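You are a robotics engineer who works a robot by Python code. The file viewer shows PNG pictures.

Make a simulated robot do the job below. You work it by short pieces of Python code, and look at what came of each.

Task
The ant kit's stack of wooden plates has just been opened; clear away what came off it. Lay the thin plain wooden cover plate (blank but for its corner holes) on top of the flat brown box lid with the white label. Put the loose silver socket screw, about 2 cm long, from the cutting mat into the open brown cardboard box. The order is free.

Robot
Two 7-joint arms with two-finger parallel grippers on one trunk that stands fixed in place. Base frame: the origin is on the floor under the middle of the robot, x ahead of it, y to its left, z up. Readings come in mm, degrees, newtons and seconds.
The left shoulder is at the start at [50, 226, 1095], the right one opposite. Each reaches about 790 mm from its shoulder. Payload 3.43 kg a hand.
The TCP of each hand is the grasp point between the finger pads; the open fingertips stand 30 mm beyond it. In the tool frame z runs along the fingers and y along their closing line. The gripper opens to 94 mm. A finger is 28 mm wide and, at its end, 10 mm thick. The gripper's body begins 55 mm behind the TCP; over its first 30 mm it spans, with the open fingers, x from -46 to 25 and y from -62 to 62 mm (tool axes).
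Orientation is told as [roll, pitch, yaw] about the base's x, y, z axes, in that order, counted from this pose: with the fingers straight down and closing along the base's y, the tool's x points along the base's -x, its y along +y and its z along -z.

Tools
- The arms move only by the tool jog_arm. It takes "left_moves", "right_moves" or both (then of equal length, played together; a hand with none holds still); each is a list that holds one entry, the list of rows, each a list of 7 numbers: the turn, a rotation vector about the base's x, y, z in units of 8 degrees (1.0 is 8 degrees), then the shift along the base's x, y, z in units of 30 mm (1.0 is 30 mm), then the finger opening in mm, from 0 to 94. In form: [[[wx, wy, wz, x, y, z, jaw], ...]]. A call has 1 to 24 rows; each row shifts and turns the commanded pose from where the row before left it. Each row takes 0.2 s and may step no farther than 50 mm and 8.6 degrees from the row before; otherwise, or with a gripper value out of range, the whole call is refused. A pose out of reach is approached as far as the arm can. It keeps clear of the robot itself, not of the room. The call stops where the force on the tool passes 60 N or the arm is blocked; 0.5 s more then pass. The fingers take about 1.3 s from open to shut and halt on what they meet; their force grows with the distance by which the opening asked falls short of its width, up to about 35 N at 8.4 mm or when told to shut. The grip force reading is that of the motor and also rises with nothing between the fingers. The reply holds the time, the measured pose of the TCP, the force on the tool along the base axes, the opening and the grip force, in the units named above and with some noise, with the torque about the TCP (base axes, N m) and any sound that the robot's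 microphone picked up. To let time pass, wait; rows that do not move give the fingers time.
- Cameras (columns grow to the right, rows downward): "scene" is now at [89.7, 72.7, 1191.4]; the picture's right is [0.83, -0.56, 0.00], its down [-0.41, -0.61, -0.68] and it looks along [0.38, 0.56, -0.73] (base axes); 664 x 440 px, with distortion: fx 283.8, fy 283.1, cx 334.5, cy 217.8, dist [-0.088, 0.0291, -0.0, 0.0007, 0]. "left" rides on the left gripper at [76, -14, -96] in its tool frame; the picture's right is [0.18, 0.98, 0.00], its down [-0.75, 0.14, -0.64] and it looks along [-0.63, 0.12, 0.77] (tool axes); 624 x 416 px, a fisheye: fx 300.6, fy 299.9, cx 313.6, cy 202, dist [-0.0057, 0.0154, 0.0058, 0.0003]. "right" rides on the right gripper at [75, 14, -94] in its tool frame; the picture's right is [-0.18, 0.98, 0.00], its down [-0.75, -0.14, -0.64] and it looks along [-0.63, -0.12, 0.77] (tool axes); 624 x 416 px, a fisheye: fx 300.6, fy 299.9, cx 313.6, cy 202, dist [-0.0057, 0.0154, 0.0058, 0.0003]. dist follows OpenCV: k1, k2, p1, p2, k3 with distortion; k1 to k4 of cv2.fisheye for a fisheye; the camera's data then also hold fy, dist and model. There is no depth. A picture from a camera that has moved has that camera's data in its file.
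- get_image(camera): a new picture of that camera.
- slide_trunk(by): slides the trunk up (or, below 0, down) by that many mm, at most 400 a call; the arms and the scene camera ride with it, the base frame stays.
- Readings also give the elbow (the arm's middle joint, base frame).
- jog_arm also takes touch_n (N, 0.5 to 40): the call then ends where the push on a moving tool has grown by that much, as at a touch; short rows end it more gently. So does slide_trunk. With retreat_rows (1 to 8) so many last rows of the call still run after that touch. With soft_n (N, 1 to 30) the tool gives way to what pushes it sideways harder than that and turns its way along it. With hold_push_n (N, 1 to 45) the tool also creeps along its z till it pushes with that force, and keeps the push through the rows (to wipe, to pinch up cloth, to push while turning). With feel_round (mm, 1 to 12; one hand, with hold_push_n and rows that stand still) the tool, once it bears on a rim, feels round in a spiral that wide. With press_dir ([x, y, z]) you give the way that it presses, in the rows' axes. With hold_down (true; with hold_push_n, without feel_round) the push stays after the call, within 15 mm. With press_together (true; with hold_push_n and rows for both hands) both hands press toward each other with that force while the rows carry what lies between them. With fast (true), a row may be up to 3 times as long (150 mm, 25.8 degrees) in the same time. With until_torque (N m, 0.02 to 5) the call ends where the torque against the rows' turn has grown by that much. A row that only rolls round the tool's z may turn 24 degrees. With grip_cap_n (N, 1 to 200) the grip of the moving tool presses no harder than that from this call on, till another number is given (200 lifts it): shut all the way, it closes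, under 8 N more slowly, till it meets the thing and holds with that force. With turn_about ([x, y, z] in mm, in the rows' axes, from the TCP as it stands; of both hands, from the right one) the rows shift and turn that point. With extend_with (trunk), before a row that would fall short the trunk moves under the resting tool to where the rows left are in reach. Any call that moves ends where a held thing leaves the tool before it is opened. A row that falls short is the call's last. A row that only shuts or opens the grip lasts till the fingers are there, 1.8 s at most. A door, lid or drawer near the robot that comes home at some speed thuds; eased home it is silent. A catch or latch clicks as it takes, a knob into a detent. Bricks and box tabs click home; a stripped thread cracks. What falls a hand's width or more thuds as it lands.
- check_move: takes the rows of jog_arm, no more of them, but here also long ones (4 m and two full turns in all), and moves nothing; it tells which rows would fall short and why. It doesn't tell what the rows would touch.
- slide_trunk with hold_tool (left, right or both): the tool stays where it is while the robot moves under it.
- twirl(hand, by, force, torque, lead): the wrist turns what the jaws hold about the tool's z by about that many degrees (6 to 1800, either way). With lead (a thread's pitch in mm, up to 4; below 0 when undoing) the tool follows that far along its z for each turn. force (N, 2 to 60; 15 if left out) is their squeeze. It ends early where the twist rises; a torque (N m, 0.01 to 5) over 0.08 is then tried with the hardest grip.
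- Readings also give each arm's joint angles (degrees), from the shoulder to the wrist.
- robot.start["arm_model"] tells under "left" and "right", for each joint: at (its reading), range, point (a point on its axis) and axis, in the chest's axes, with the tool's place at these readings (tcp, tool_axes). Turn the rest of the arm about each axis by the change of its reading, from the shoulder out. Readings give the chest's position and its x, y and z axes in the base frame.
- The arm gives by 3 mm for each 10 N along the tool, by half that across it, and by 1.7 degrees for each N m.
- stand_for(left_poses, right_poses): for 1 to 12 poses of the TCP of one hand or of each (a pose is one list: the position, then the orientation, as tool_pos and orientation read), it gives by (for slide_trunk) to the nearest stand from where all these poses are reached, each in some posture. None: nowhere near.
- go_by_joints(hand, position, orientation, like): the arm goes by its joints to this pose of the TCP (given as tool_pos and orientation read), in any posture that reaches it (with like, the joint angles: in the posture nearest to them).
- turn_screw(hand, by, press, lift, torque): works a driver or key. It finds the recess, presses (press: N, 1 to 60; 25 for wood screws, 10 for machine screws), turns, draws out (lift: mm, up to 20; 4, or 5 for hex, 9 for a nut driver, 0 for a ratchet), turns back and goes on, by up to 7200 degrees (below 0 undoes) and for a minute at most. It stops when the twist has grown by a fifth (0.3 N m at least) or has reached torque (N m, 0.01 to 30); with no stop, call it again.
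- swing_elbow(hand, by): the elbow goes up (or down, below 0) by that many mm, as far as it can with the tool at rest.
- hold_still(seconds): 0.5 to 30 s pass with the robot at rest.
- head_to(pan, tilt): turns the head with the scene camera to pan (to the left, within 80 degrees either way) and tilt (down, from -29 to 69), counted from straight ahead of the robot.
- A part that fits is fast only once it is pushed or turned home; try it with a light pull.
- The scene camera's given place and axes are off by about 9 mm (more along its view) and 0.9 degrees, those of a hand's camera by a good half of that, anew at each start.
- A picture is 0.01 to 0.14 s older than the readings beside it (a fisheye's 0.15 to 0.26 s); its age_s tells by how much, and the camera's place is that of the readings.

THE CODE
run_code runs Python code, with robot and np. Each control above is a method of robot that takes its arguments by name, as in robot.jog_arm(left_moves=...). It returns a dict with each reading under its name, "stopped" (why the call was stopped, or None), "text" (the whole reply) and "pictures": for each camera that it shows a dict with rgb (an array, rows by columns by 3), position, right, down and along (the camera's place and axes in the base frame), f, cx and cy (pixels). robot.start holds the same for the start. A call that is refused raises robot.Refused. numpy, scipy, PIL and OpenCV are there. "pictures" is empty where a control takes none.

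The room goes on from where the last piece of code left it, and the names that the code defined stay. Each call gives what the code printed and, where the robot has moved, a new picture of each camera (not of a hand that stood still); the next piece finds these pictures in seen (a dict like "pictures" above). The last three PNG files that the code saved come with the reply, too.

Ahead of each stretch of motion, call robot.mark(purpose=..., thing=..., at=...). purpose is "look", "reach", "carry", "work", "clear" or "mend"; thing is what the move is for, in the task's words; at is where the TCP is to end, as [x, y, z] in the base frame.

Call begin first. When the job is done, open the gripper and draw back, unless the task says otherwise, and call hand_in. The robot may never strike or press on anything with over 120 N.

Request:
begin()

```text
The code runs in /workdir/runs/start0.
clock: 0.0
left_tool_pos: [336.1, 418.1, 1005.9]
left_orientation: [0.0, 0.0, 0.0]
left_wrist_force: [0.7, -0.2, -0.2]
left_ft_torque: [0.03, -0.03, 0.0]
left_gripper_width: 93.9
left_finger_force: 0.1
left_joint angles: [42.2, 84.1, -19.1, 114.0, 95.6, -112.9, 28.2]
left_elbow: [87.9, 526.0, 1080.2]
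right_tool_pos: [342.8, 48.5, 1099.2]
right_orientation: [0.0, 0.0, 0.0]
right_wrist_force: [0.5, -0.1, 0.0]
right_ft_torque: [0.0, 0.0, 0.0]
right_gripper_width: 94.0
right_finger_force: 0.0
right_joint angles: [108.5, 4.6, -73.2, 91.5, -70.3, 106.9, -87.4]
right_elbow: [339.8, -230.5, 1197.4]
trunk travel left (down, up): [-122.0, 144.0]
chest position: [0.2, 0.1, 1094.9]
chest axes: [[1.0, 0.0, 0.0], [0.0, 1.0, 0.0], [0.0, 0.0, 1.0]]
head pan, tilt: [55.6, 47.3]
at 0 s; pictures: scene, right, left
```

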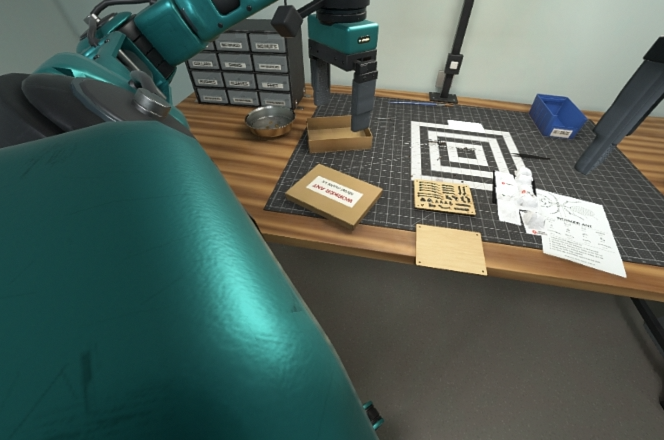

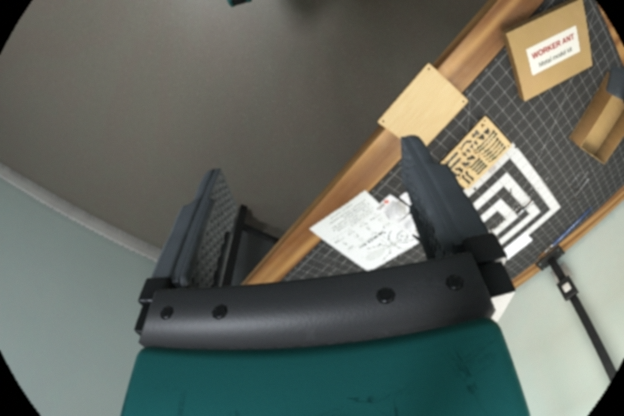

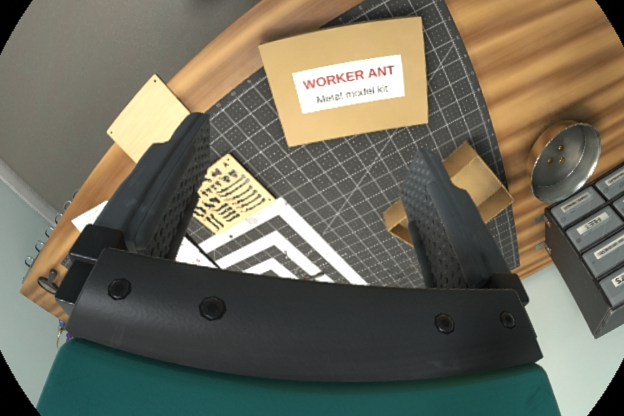

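```python
import cv2, json
from PIL import Image
print(robot.start.keys())
print(json.dumps(robot.start["arm_model"], default=lambda o: np.array(o).tolist()))
P0=robot.start["pictures"]
for k,p in P0.items():
    print(k,{a:(b if a!='rgb' else b.shape) for a,b in p.items()})
def save(p,name,box=None,s=3):
    im=Image.fromarray(np.asarray(p['rgb']).astype(np.uint8))
    if box: im=im.crop(box)
    im=im.resize((int(im.width*s),int(im.height*s)),Image.BICUBIC); im.save(name)
save(P0['scene'],'scene0.png',(230,60,664,300),4)
save(P0['left'],'left0.png',None,2.5)
save(P0['right'],'right0.png',(300,0,624,300),4)
```

```text
dict_keys(['stopped', 'text', 'clock', 'left_tool_pos', 'left_orientation', 'left_wrist_force', 'left_ft_torque', 'left_gripper_width', 'left_finger_force', 'left_joint angles', 'left_elbow', 'right_tool_pos', 'right_orientation', 'right_wrist_force', 'right_ft_torque', 'right_gripper_width', 'right_finger_force', 'right_joint angles', 'right_elbow', 'trunk travel left (down, up)', 'chest position', 'chest axes', 'head pan, tilt', 'pictures', 'arm_model'])
{"left": {"at": [42.19, 84.13, -19.15, 114.0, 95.64, -112.93, 28.2], "range": [[-66.0, 170.0], [-23.0, 147.0], [-147.0, 147.0], [2.0, 144.0], [-164.0, 164.0], [-115.0, 115.0], [-172.0, 172.0]], "point": [[50.0, 161.2, 0.0], [50.0, 225.6, 0.0], [56.3, 316.3, -6.9], [89.3, 527.2, -15.2], [174.4, 504.1, 23.3], [336.6, 417.1, 101.1], [336.6, 417.1, 46.1]], "axis": [[0.0, -1.0, 0.0], [0.741, 0.0, 0.6715], [-0.0687, -0.9948, 0.0758], [0.388, -0.0967, -0.9166], [-0.8117, 0.4353, -0.3895], [-0.4726, -0.8813, 0.0], [0.0, 0.0, 1.0]], "slides": [false, false, false, false, false, false, false], "tcp": [336.6, 417.1, -88.9], "tool_axes": [[-1.0, 0.0, 0.0], [0.0, 1.0, 0.0], [0.0, 0.0, -1.0]]}, "right": {"at": [108.46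, 4.63, -73.2, 91.48, -70.28, 106.86, -87.42], "range": [[-66.0, 170.0], [-23.0, 147.0], [-147.0, 147.0], [2.0, 144.0], [-164.0, 164.0], [-115.0, 115.0], [-172.0, 172.0]], "point": [[50.0, -161.2, 0.0], [50.0, -225.6, 0.0], [136.2, -233.0, 28.8], [336.9, -231.1, 101.8], [351.8, -142.2, 135.6], [343.2, 48.9, 193.7], [343.2, 48.9, 138.7]], "axis": [[0.0, -1.0, 0.0], [0.3166, 0.0, -0.9486], [0.9455, -0.0807, 0.3155], [-0.3252, -0.2881, 0.9007], [-0.0427, 0.956, 0.2904], [-0.999, -0.0445, -0.0002], [0.0002, 0.0003, -1.0]], "slides": [false, false, false, false, false, false, false], "tcp": [343.3, 48.9, 3.7], "tool_axes": [[-1.0, 0.0005, -0.0002], [0.0005, 1.0, 0.0003], [0.0002, 0.0003, -1.0]]}}
scene {'position': array([  89.7,   72.7, 1191.4]), 'right': array([ 0.8254, -0.5646,  0.    ]), 'down': array([-0.4149, -0.6066, -0.6781]), 'along': array([ 0.3828,  0.5597, -0.735 ]), 'f': 283.8, 'cx': 334.5, 'cy': 217.8, 'fy': 283.1, 'dist': array([-0.088 ,  0.0291, -0.    ,  0.0007,  0.    ]), 'model': 'radial', 'age_s': 0.031, 'rgb': (440, 664, 3)}
right {'position': array([ 270.8,   63.4, 1192.7]), 'right': array([ 0.1856,  0.9826, -0.0021]), 'down': array([ 0.7528, -0.1409,  0.6429]), 'along': array([ 0.6315, -0.1209, -0.7659]), 'f': 300.6, 'cx': 313.6, 'cy': 202.0, 'fy': 299.9, 'dist': array([-0.0057,  0.0154,  0.0058,  0.0003]), 'model': 'fisheye', 'age_s': 0.211, 'rgb': (416, 624, 3)}
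left {'position': array([ 259.3,  403.6, 1103. ]), 'right': array([-1.848e-01,  9.828e-01, -5.000e-04]), 'down': array([0.7529, 0.1418, 0.6427]), 'along': array([ 0.6317,  0.1184, -0.7661]), 'f': 300.6, 'cx': 313.6, 'cy': 202.0, 'fy': 299.9, 'dist': array([-0.0057,  0.0154,  0.0058,  0.0003]), 'model': 'fisheye', 'age_s': 0.236, 'rgb': (416, 624, 3)}
at 0 s; pictures: scene0.png, left0.png, right0.png
```

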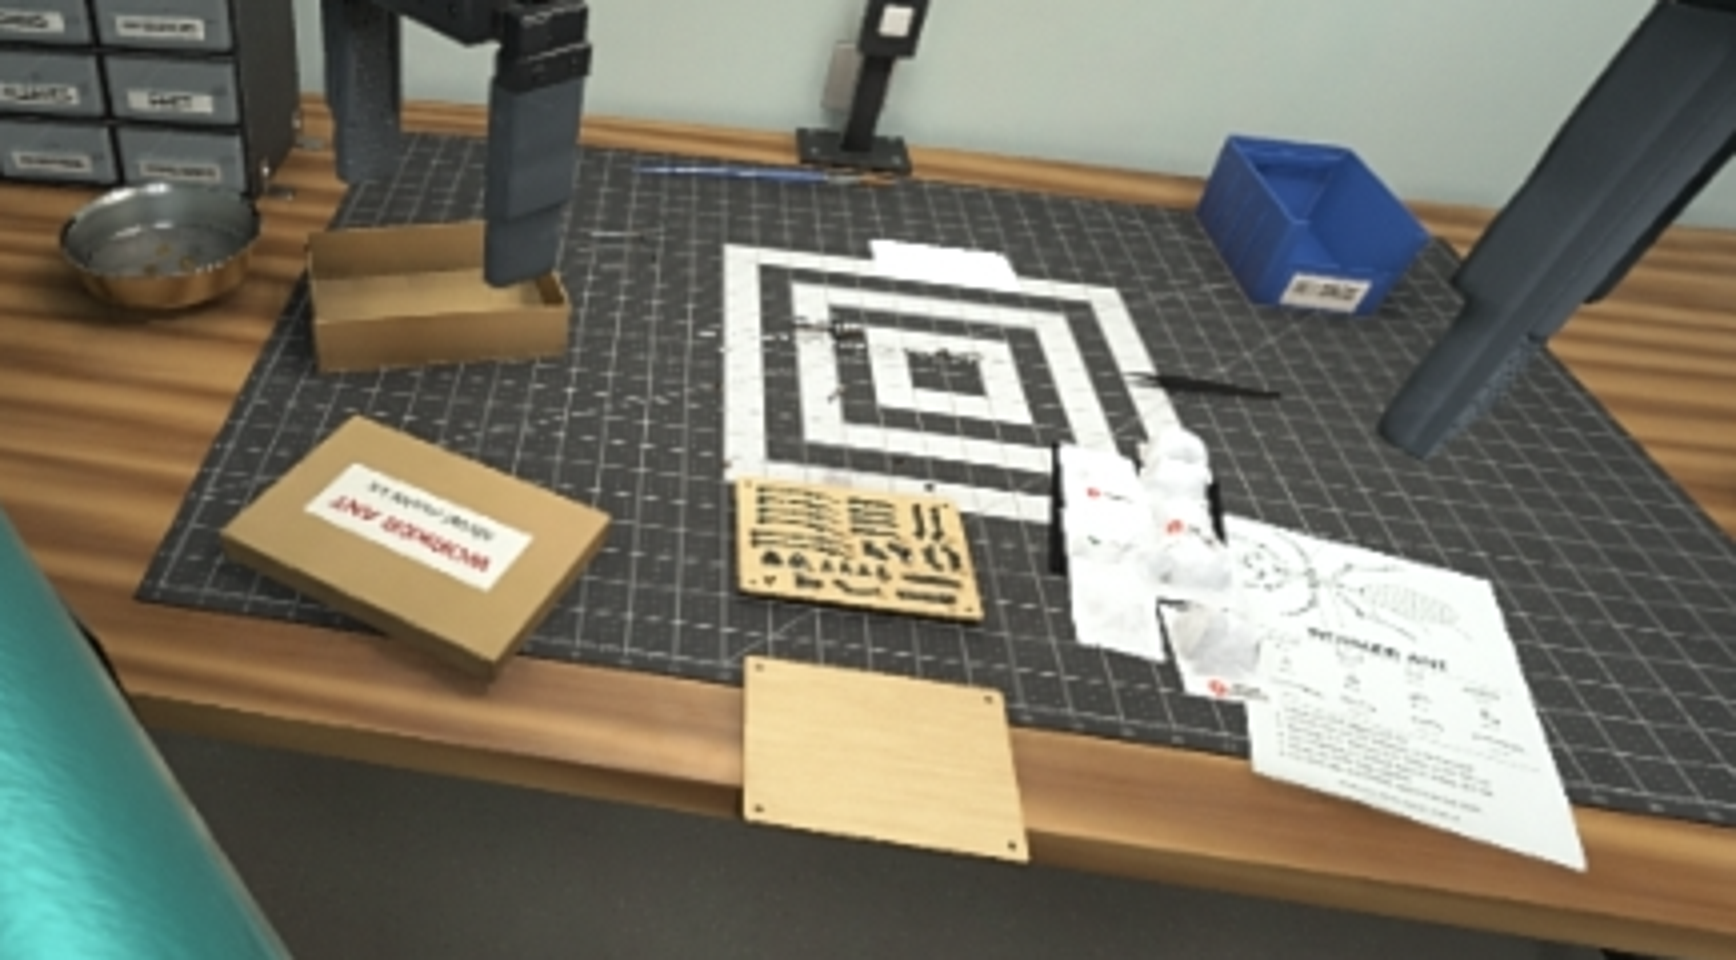

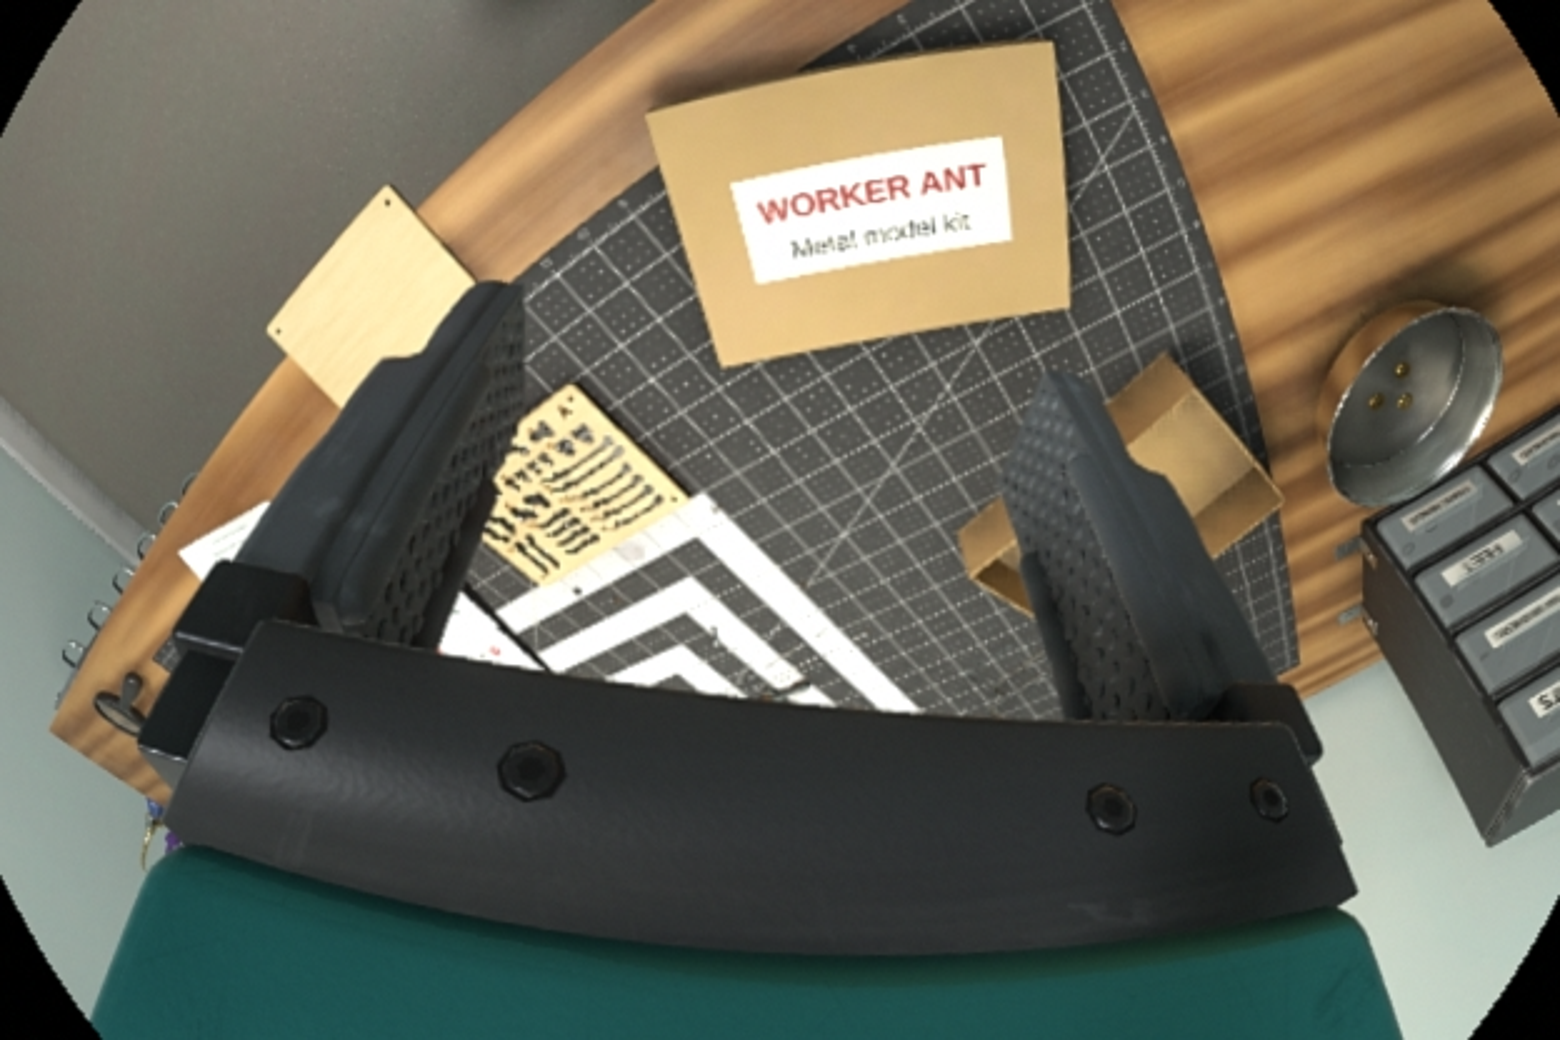

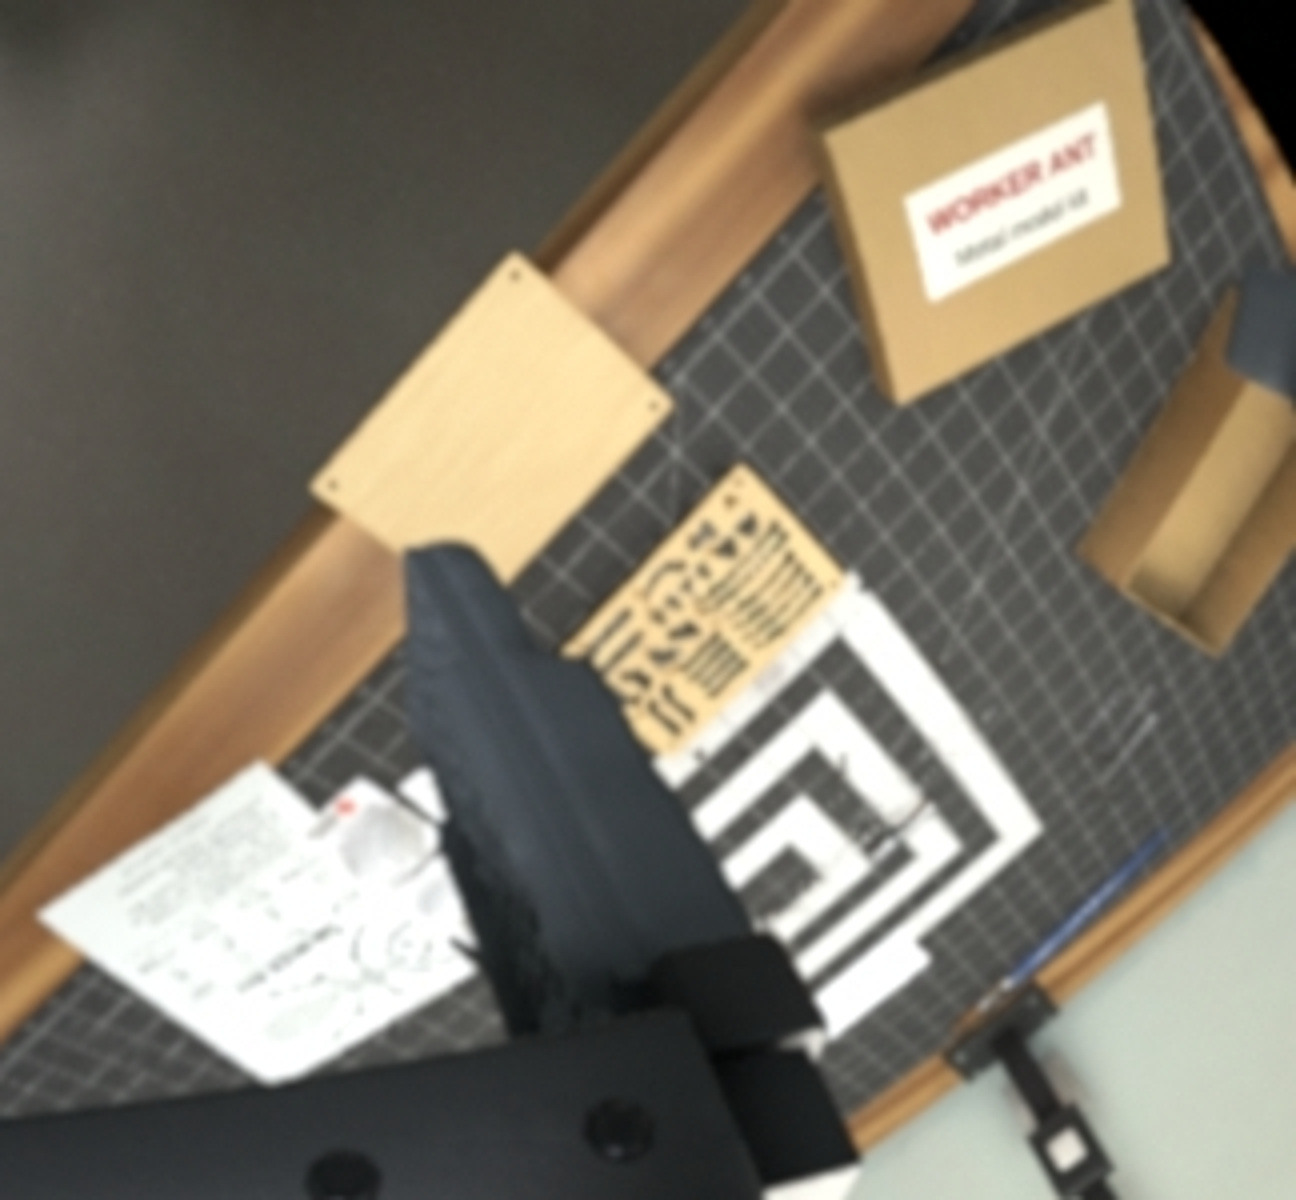

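```python
def ray(p,u,v):
    K=np.array([[p['f'],0,p['cx']],[0,p['fy'],p['cy']],[0,0,1.]])
    pt=np.array([[[u,v]]],float)
    if p['model']=='fisheye': x=cv2.fisheye.undistortPoints(pt,K,np.array(p['dist'],float).reshape(4,1))[0,0]
    else: x=cv2.undistortPointsIter(pt,K,np.array(p['dist'],float),None,None,(3,100,1e-9))[0,0]
    d=x[0]*np.array(p['right'])+x[1]*np.array(p['down'])+np.array(p['along'])
    return np.array(p['position'],float),d/np.linalg.norm(d)
def proj(p,X):
    X=np.atleast_2d(np.array(X,float))-np.array(p['position'])
    c=np.stack([X@p['right'],X@p['down'],X@p['along']],1)
    if p['model']=='fisheye':
        r=np.hypot(c[:,0],c[:,1])+1e-9; th=np.arctan2(r,c[:,2]); k=p['dist']
        td=th*(1+k[0]*th**2+k[1]*th**4+k[2]*th**6+k[3]*th**8)
        x=c[:,0]/r*td;y=c[:,1]/r*td
    else:
        a=c[:,0]/c[:,2];b=c[:,1]/c[:,2];r2=a*a+b*b;k=p['dist']
        s=1+k[0]*r2+k[1]*r2**2+k[4]*r2**3
        x=a*s+2*k[2]*a*b+k[3]*(r2+2*a*a); y=b*s+k[2]*(r2+2*b*b)+2*k[3]*a*b
    return np.stack([p['f']*x+p['cx'],p['fy']*y+p['cy']],1)
def tri(obs):
    A=np.zeros((3,3));b=np.zeros(3);R=[]
    for p,u,v in obs:
        o,d=ray(p,u,v);M=np.eye(3)-np.outer(d,d);A+=M;b+=M@o;R.append((o,M))
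    X=np.linalg.solve(A,b)
    return X.round(1),[round(float(np.linalg.norm(M@(X-o))),1) for o,M in R]
def onz(p,u,v,z):
    o,d=ray(p,u,v);return o+d*(z-o[2])/d[2]
def avg(cam,n=8):
    ps=[robot.get_image(camera=cam)['pictures'][cam] for i in range(n)]
    q=dict(ps[-1]);q['rgb']=np.mean([p['rgb'].astype(float) for p in ps],0)
    for k in ['position','right','down','along']: q[k]=np.mean([p[k] for p in ps],0)
    return q
S0=avg('scene');L0=avg('left');R0=avg('right')
save(S0,'scene0.png',(370,95,560,225),9)
save(L0,'left0.png',(170,140,430,300),7)
sc=lambda x,y:(S0,230+x/4-.5,60+y/4-.5)
lf=lambda x,y:(L0,x/2.5-.5,y/2.5-.5)
rt=lambda x,y:(R0,300+x/4-.5,y/4-.5)
pts={'hole near-left':[sc(759,808),lf(387,203),rt(515,275)],
'hole near-right':[sc(1012,846),lf(279,331),rt(333,485)],
'hole far-left':[sc(759,667),rt(654,406)],
'lid a':[sc(494,664),lf(647,114),rt(826,136)],
'lid b':[sc(610,518),lf(722,367),rt(899,405)],
'lid c':[sc(356,416),lf(1070,307),rt(1170,260)],
'lid d':[sc(220,533),lf(1053,42)],
'white':[sc(727,460),lf(704,491),rt(852,570)],
'white2':[sc(724,244),rt(1043,829)],
'box1':[sc(567,306),lf(958,535),rt(1078,550)],
'box2':[sc(308,236),lf(1283,497)],
'box3':[sc(313,323),lf(1168,353)],
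'stack':[sc(742,591),lf(571,383),rt(742,463)]}
for k,o in pts.items(): print(k,*tri(o))
```

```text
hole near-left [393.5 220.2 749.6] [9.5, 6.6, 12.5]
hole near-right [474.5 138.5 752.7] [8.6, 5.0, 10.7]
hole far-left [488.2 306.8 702.4] [5.8, 5.8]
lid a [337.6 355.2 757.5] [9.0, 8.9, 14.0]
lid b [463.3 409.4 753.2] [9.7, 4.9, 9.8]
lid c [397.5 589.6 738.9] [8.8, 7.4, 9.8]
lid d [258.  518.  771.8] [2.4, 2.4]
white [556.9 408.7 747.2] [12.5, 5.5, 11.3]
white2 [828.7 676.2 697.9] [5.4, 5.4]
box1 [555.4 566.7 761.7] [22.8, 9.2, 21.2]
box2 [464.3 775.7 774.3] [3.4, 3.4]
box3 [371.  601.6 820.9] [2.2, 2.2]
stack [487.7 326.8 750.9] [8.6, 4.3, 9.1]
at 0 s; pictures: scene0.png, left0.png
```

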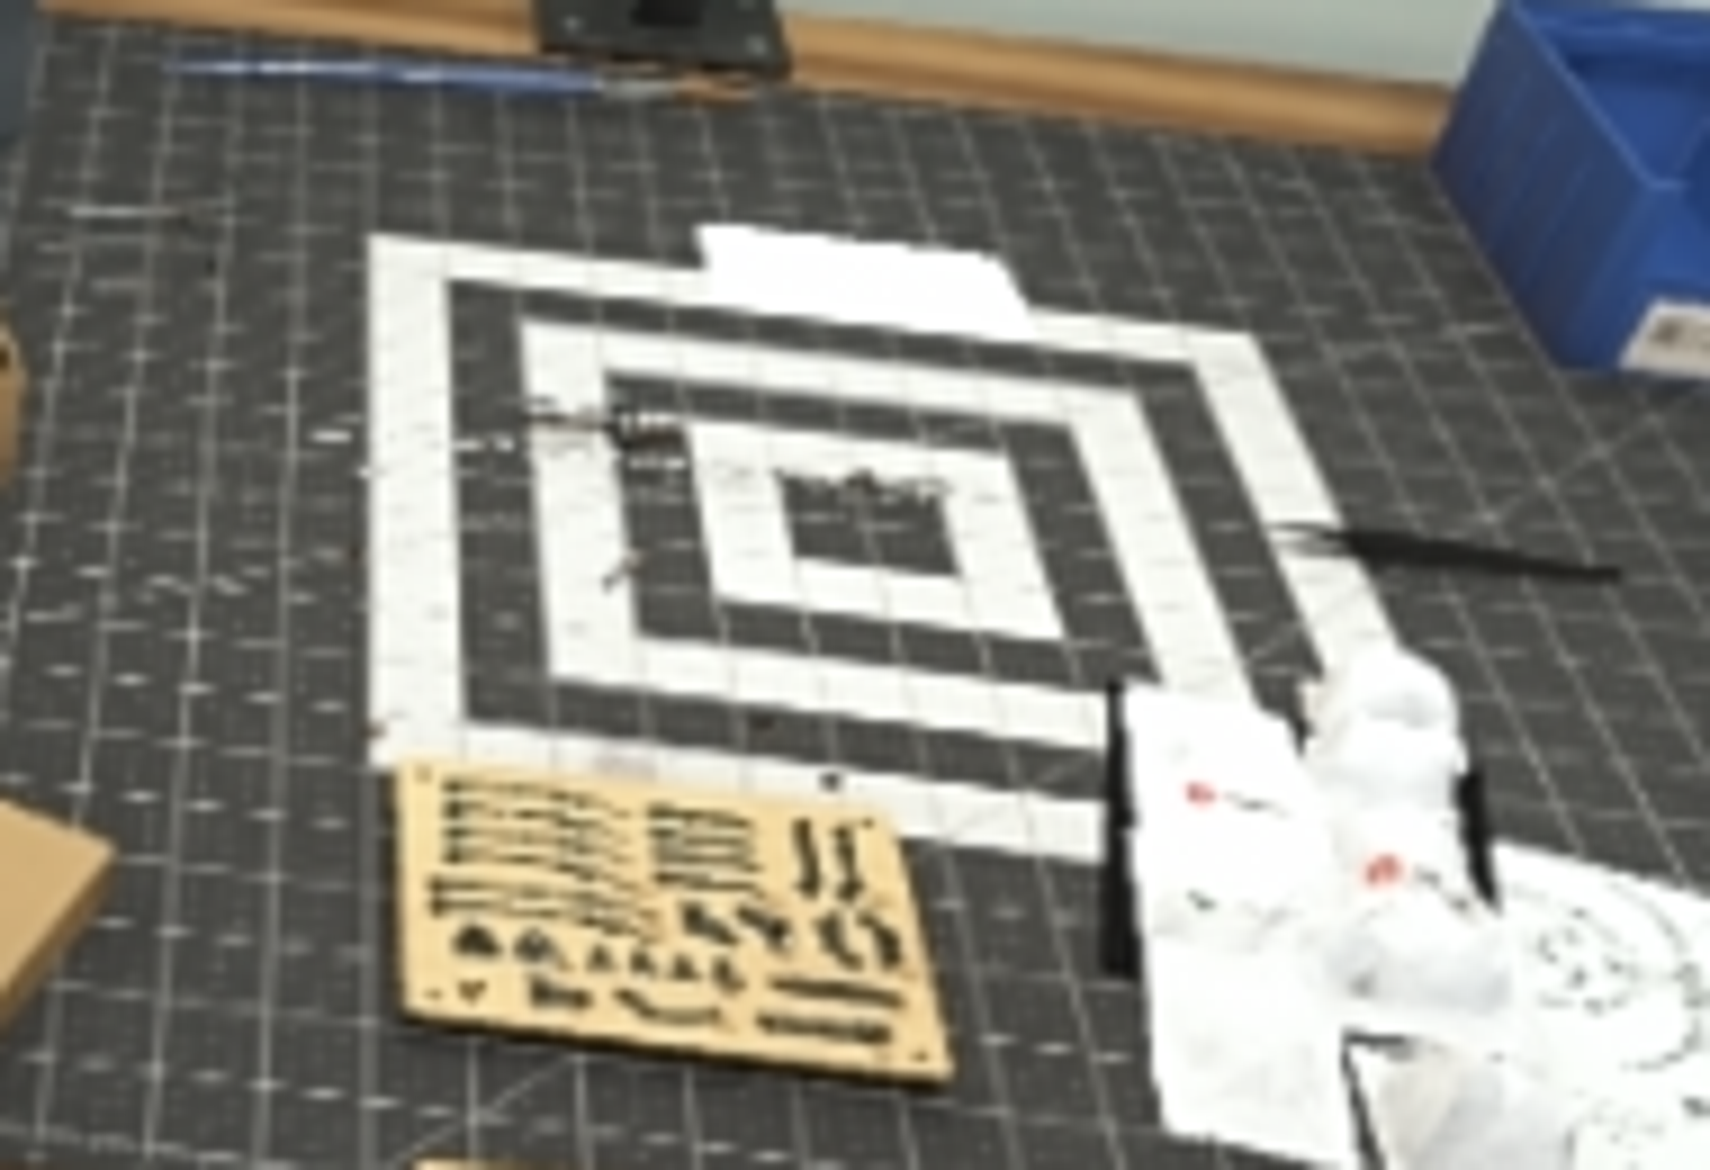

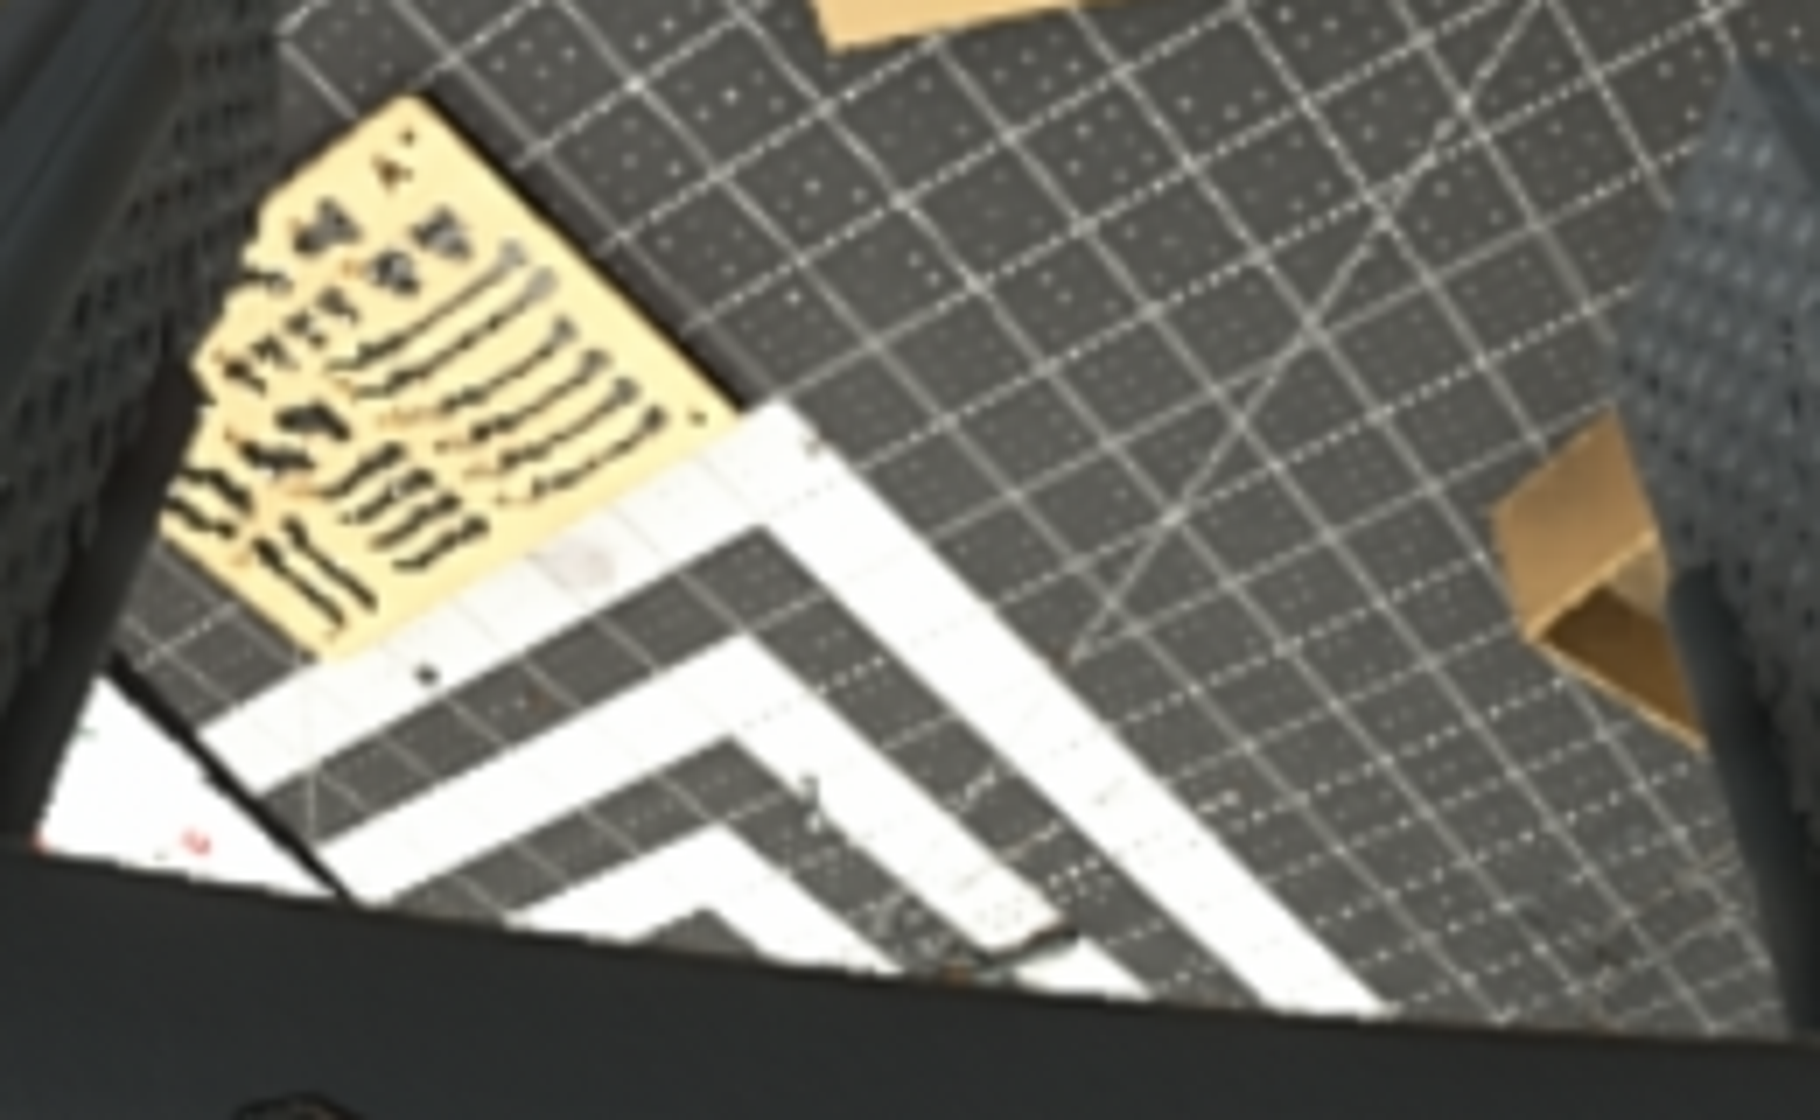

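```python
from PIL import ImageDraw
def gsave(p,name,box=None,s=3,step=20,marks=None):
    a=np.clip(np.asarray(p['rgb']),0,255).astype(np.uint8)
    if box is None: box=(0,0,a.shape[1],a.shape[0])
    im=Image.fromarray(a).crop(box); im=im.resize((int(im.width*s),int(im.height*s)),Image.BICUBIC)
    d=ImageDraw.Draw(im)
    if marks is not None:
        for u,v in marks:
            x=(u+.5-box[0])*s;y=(v+.5-box[1])*s
            d.line([x-6,y,x+6,y],fill=(255,0,0));d.line([x,y-6,x,y+6],fill=(255,0,0))
    im.save(name)
gsave(S0,'a.png',(255,105,535,285),6)
gsave(R0,'b.png',(364,0,624,270),5)
gsave(L0,'c.png',(90,0,530,300),4)
```

```text
at 0 s; pictures: a.png, b.png, c.png
```

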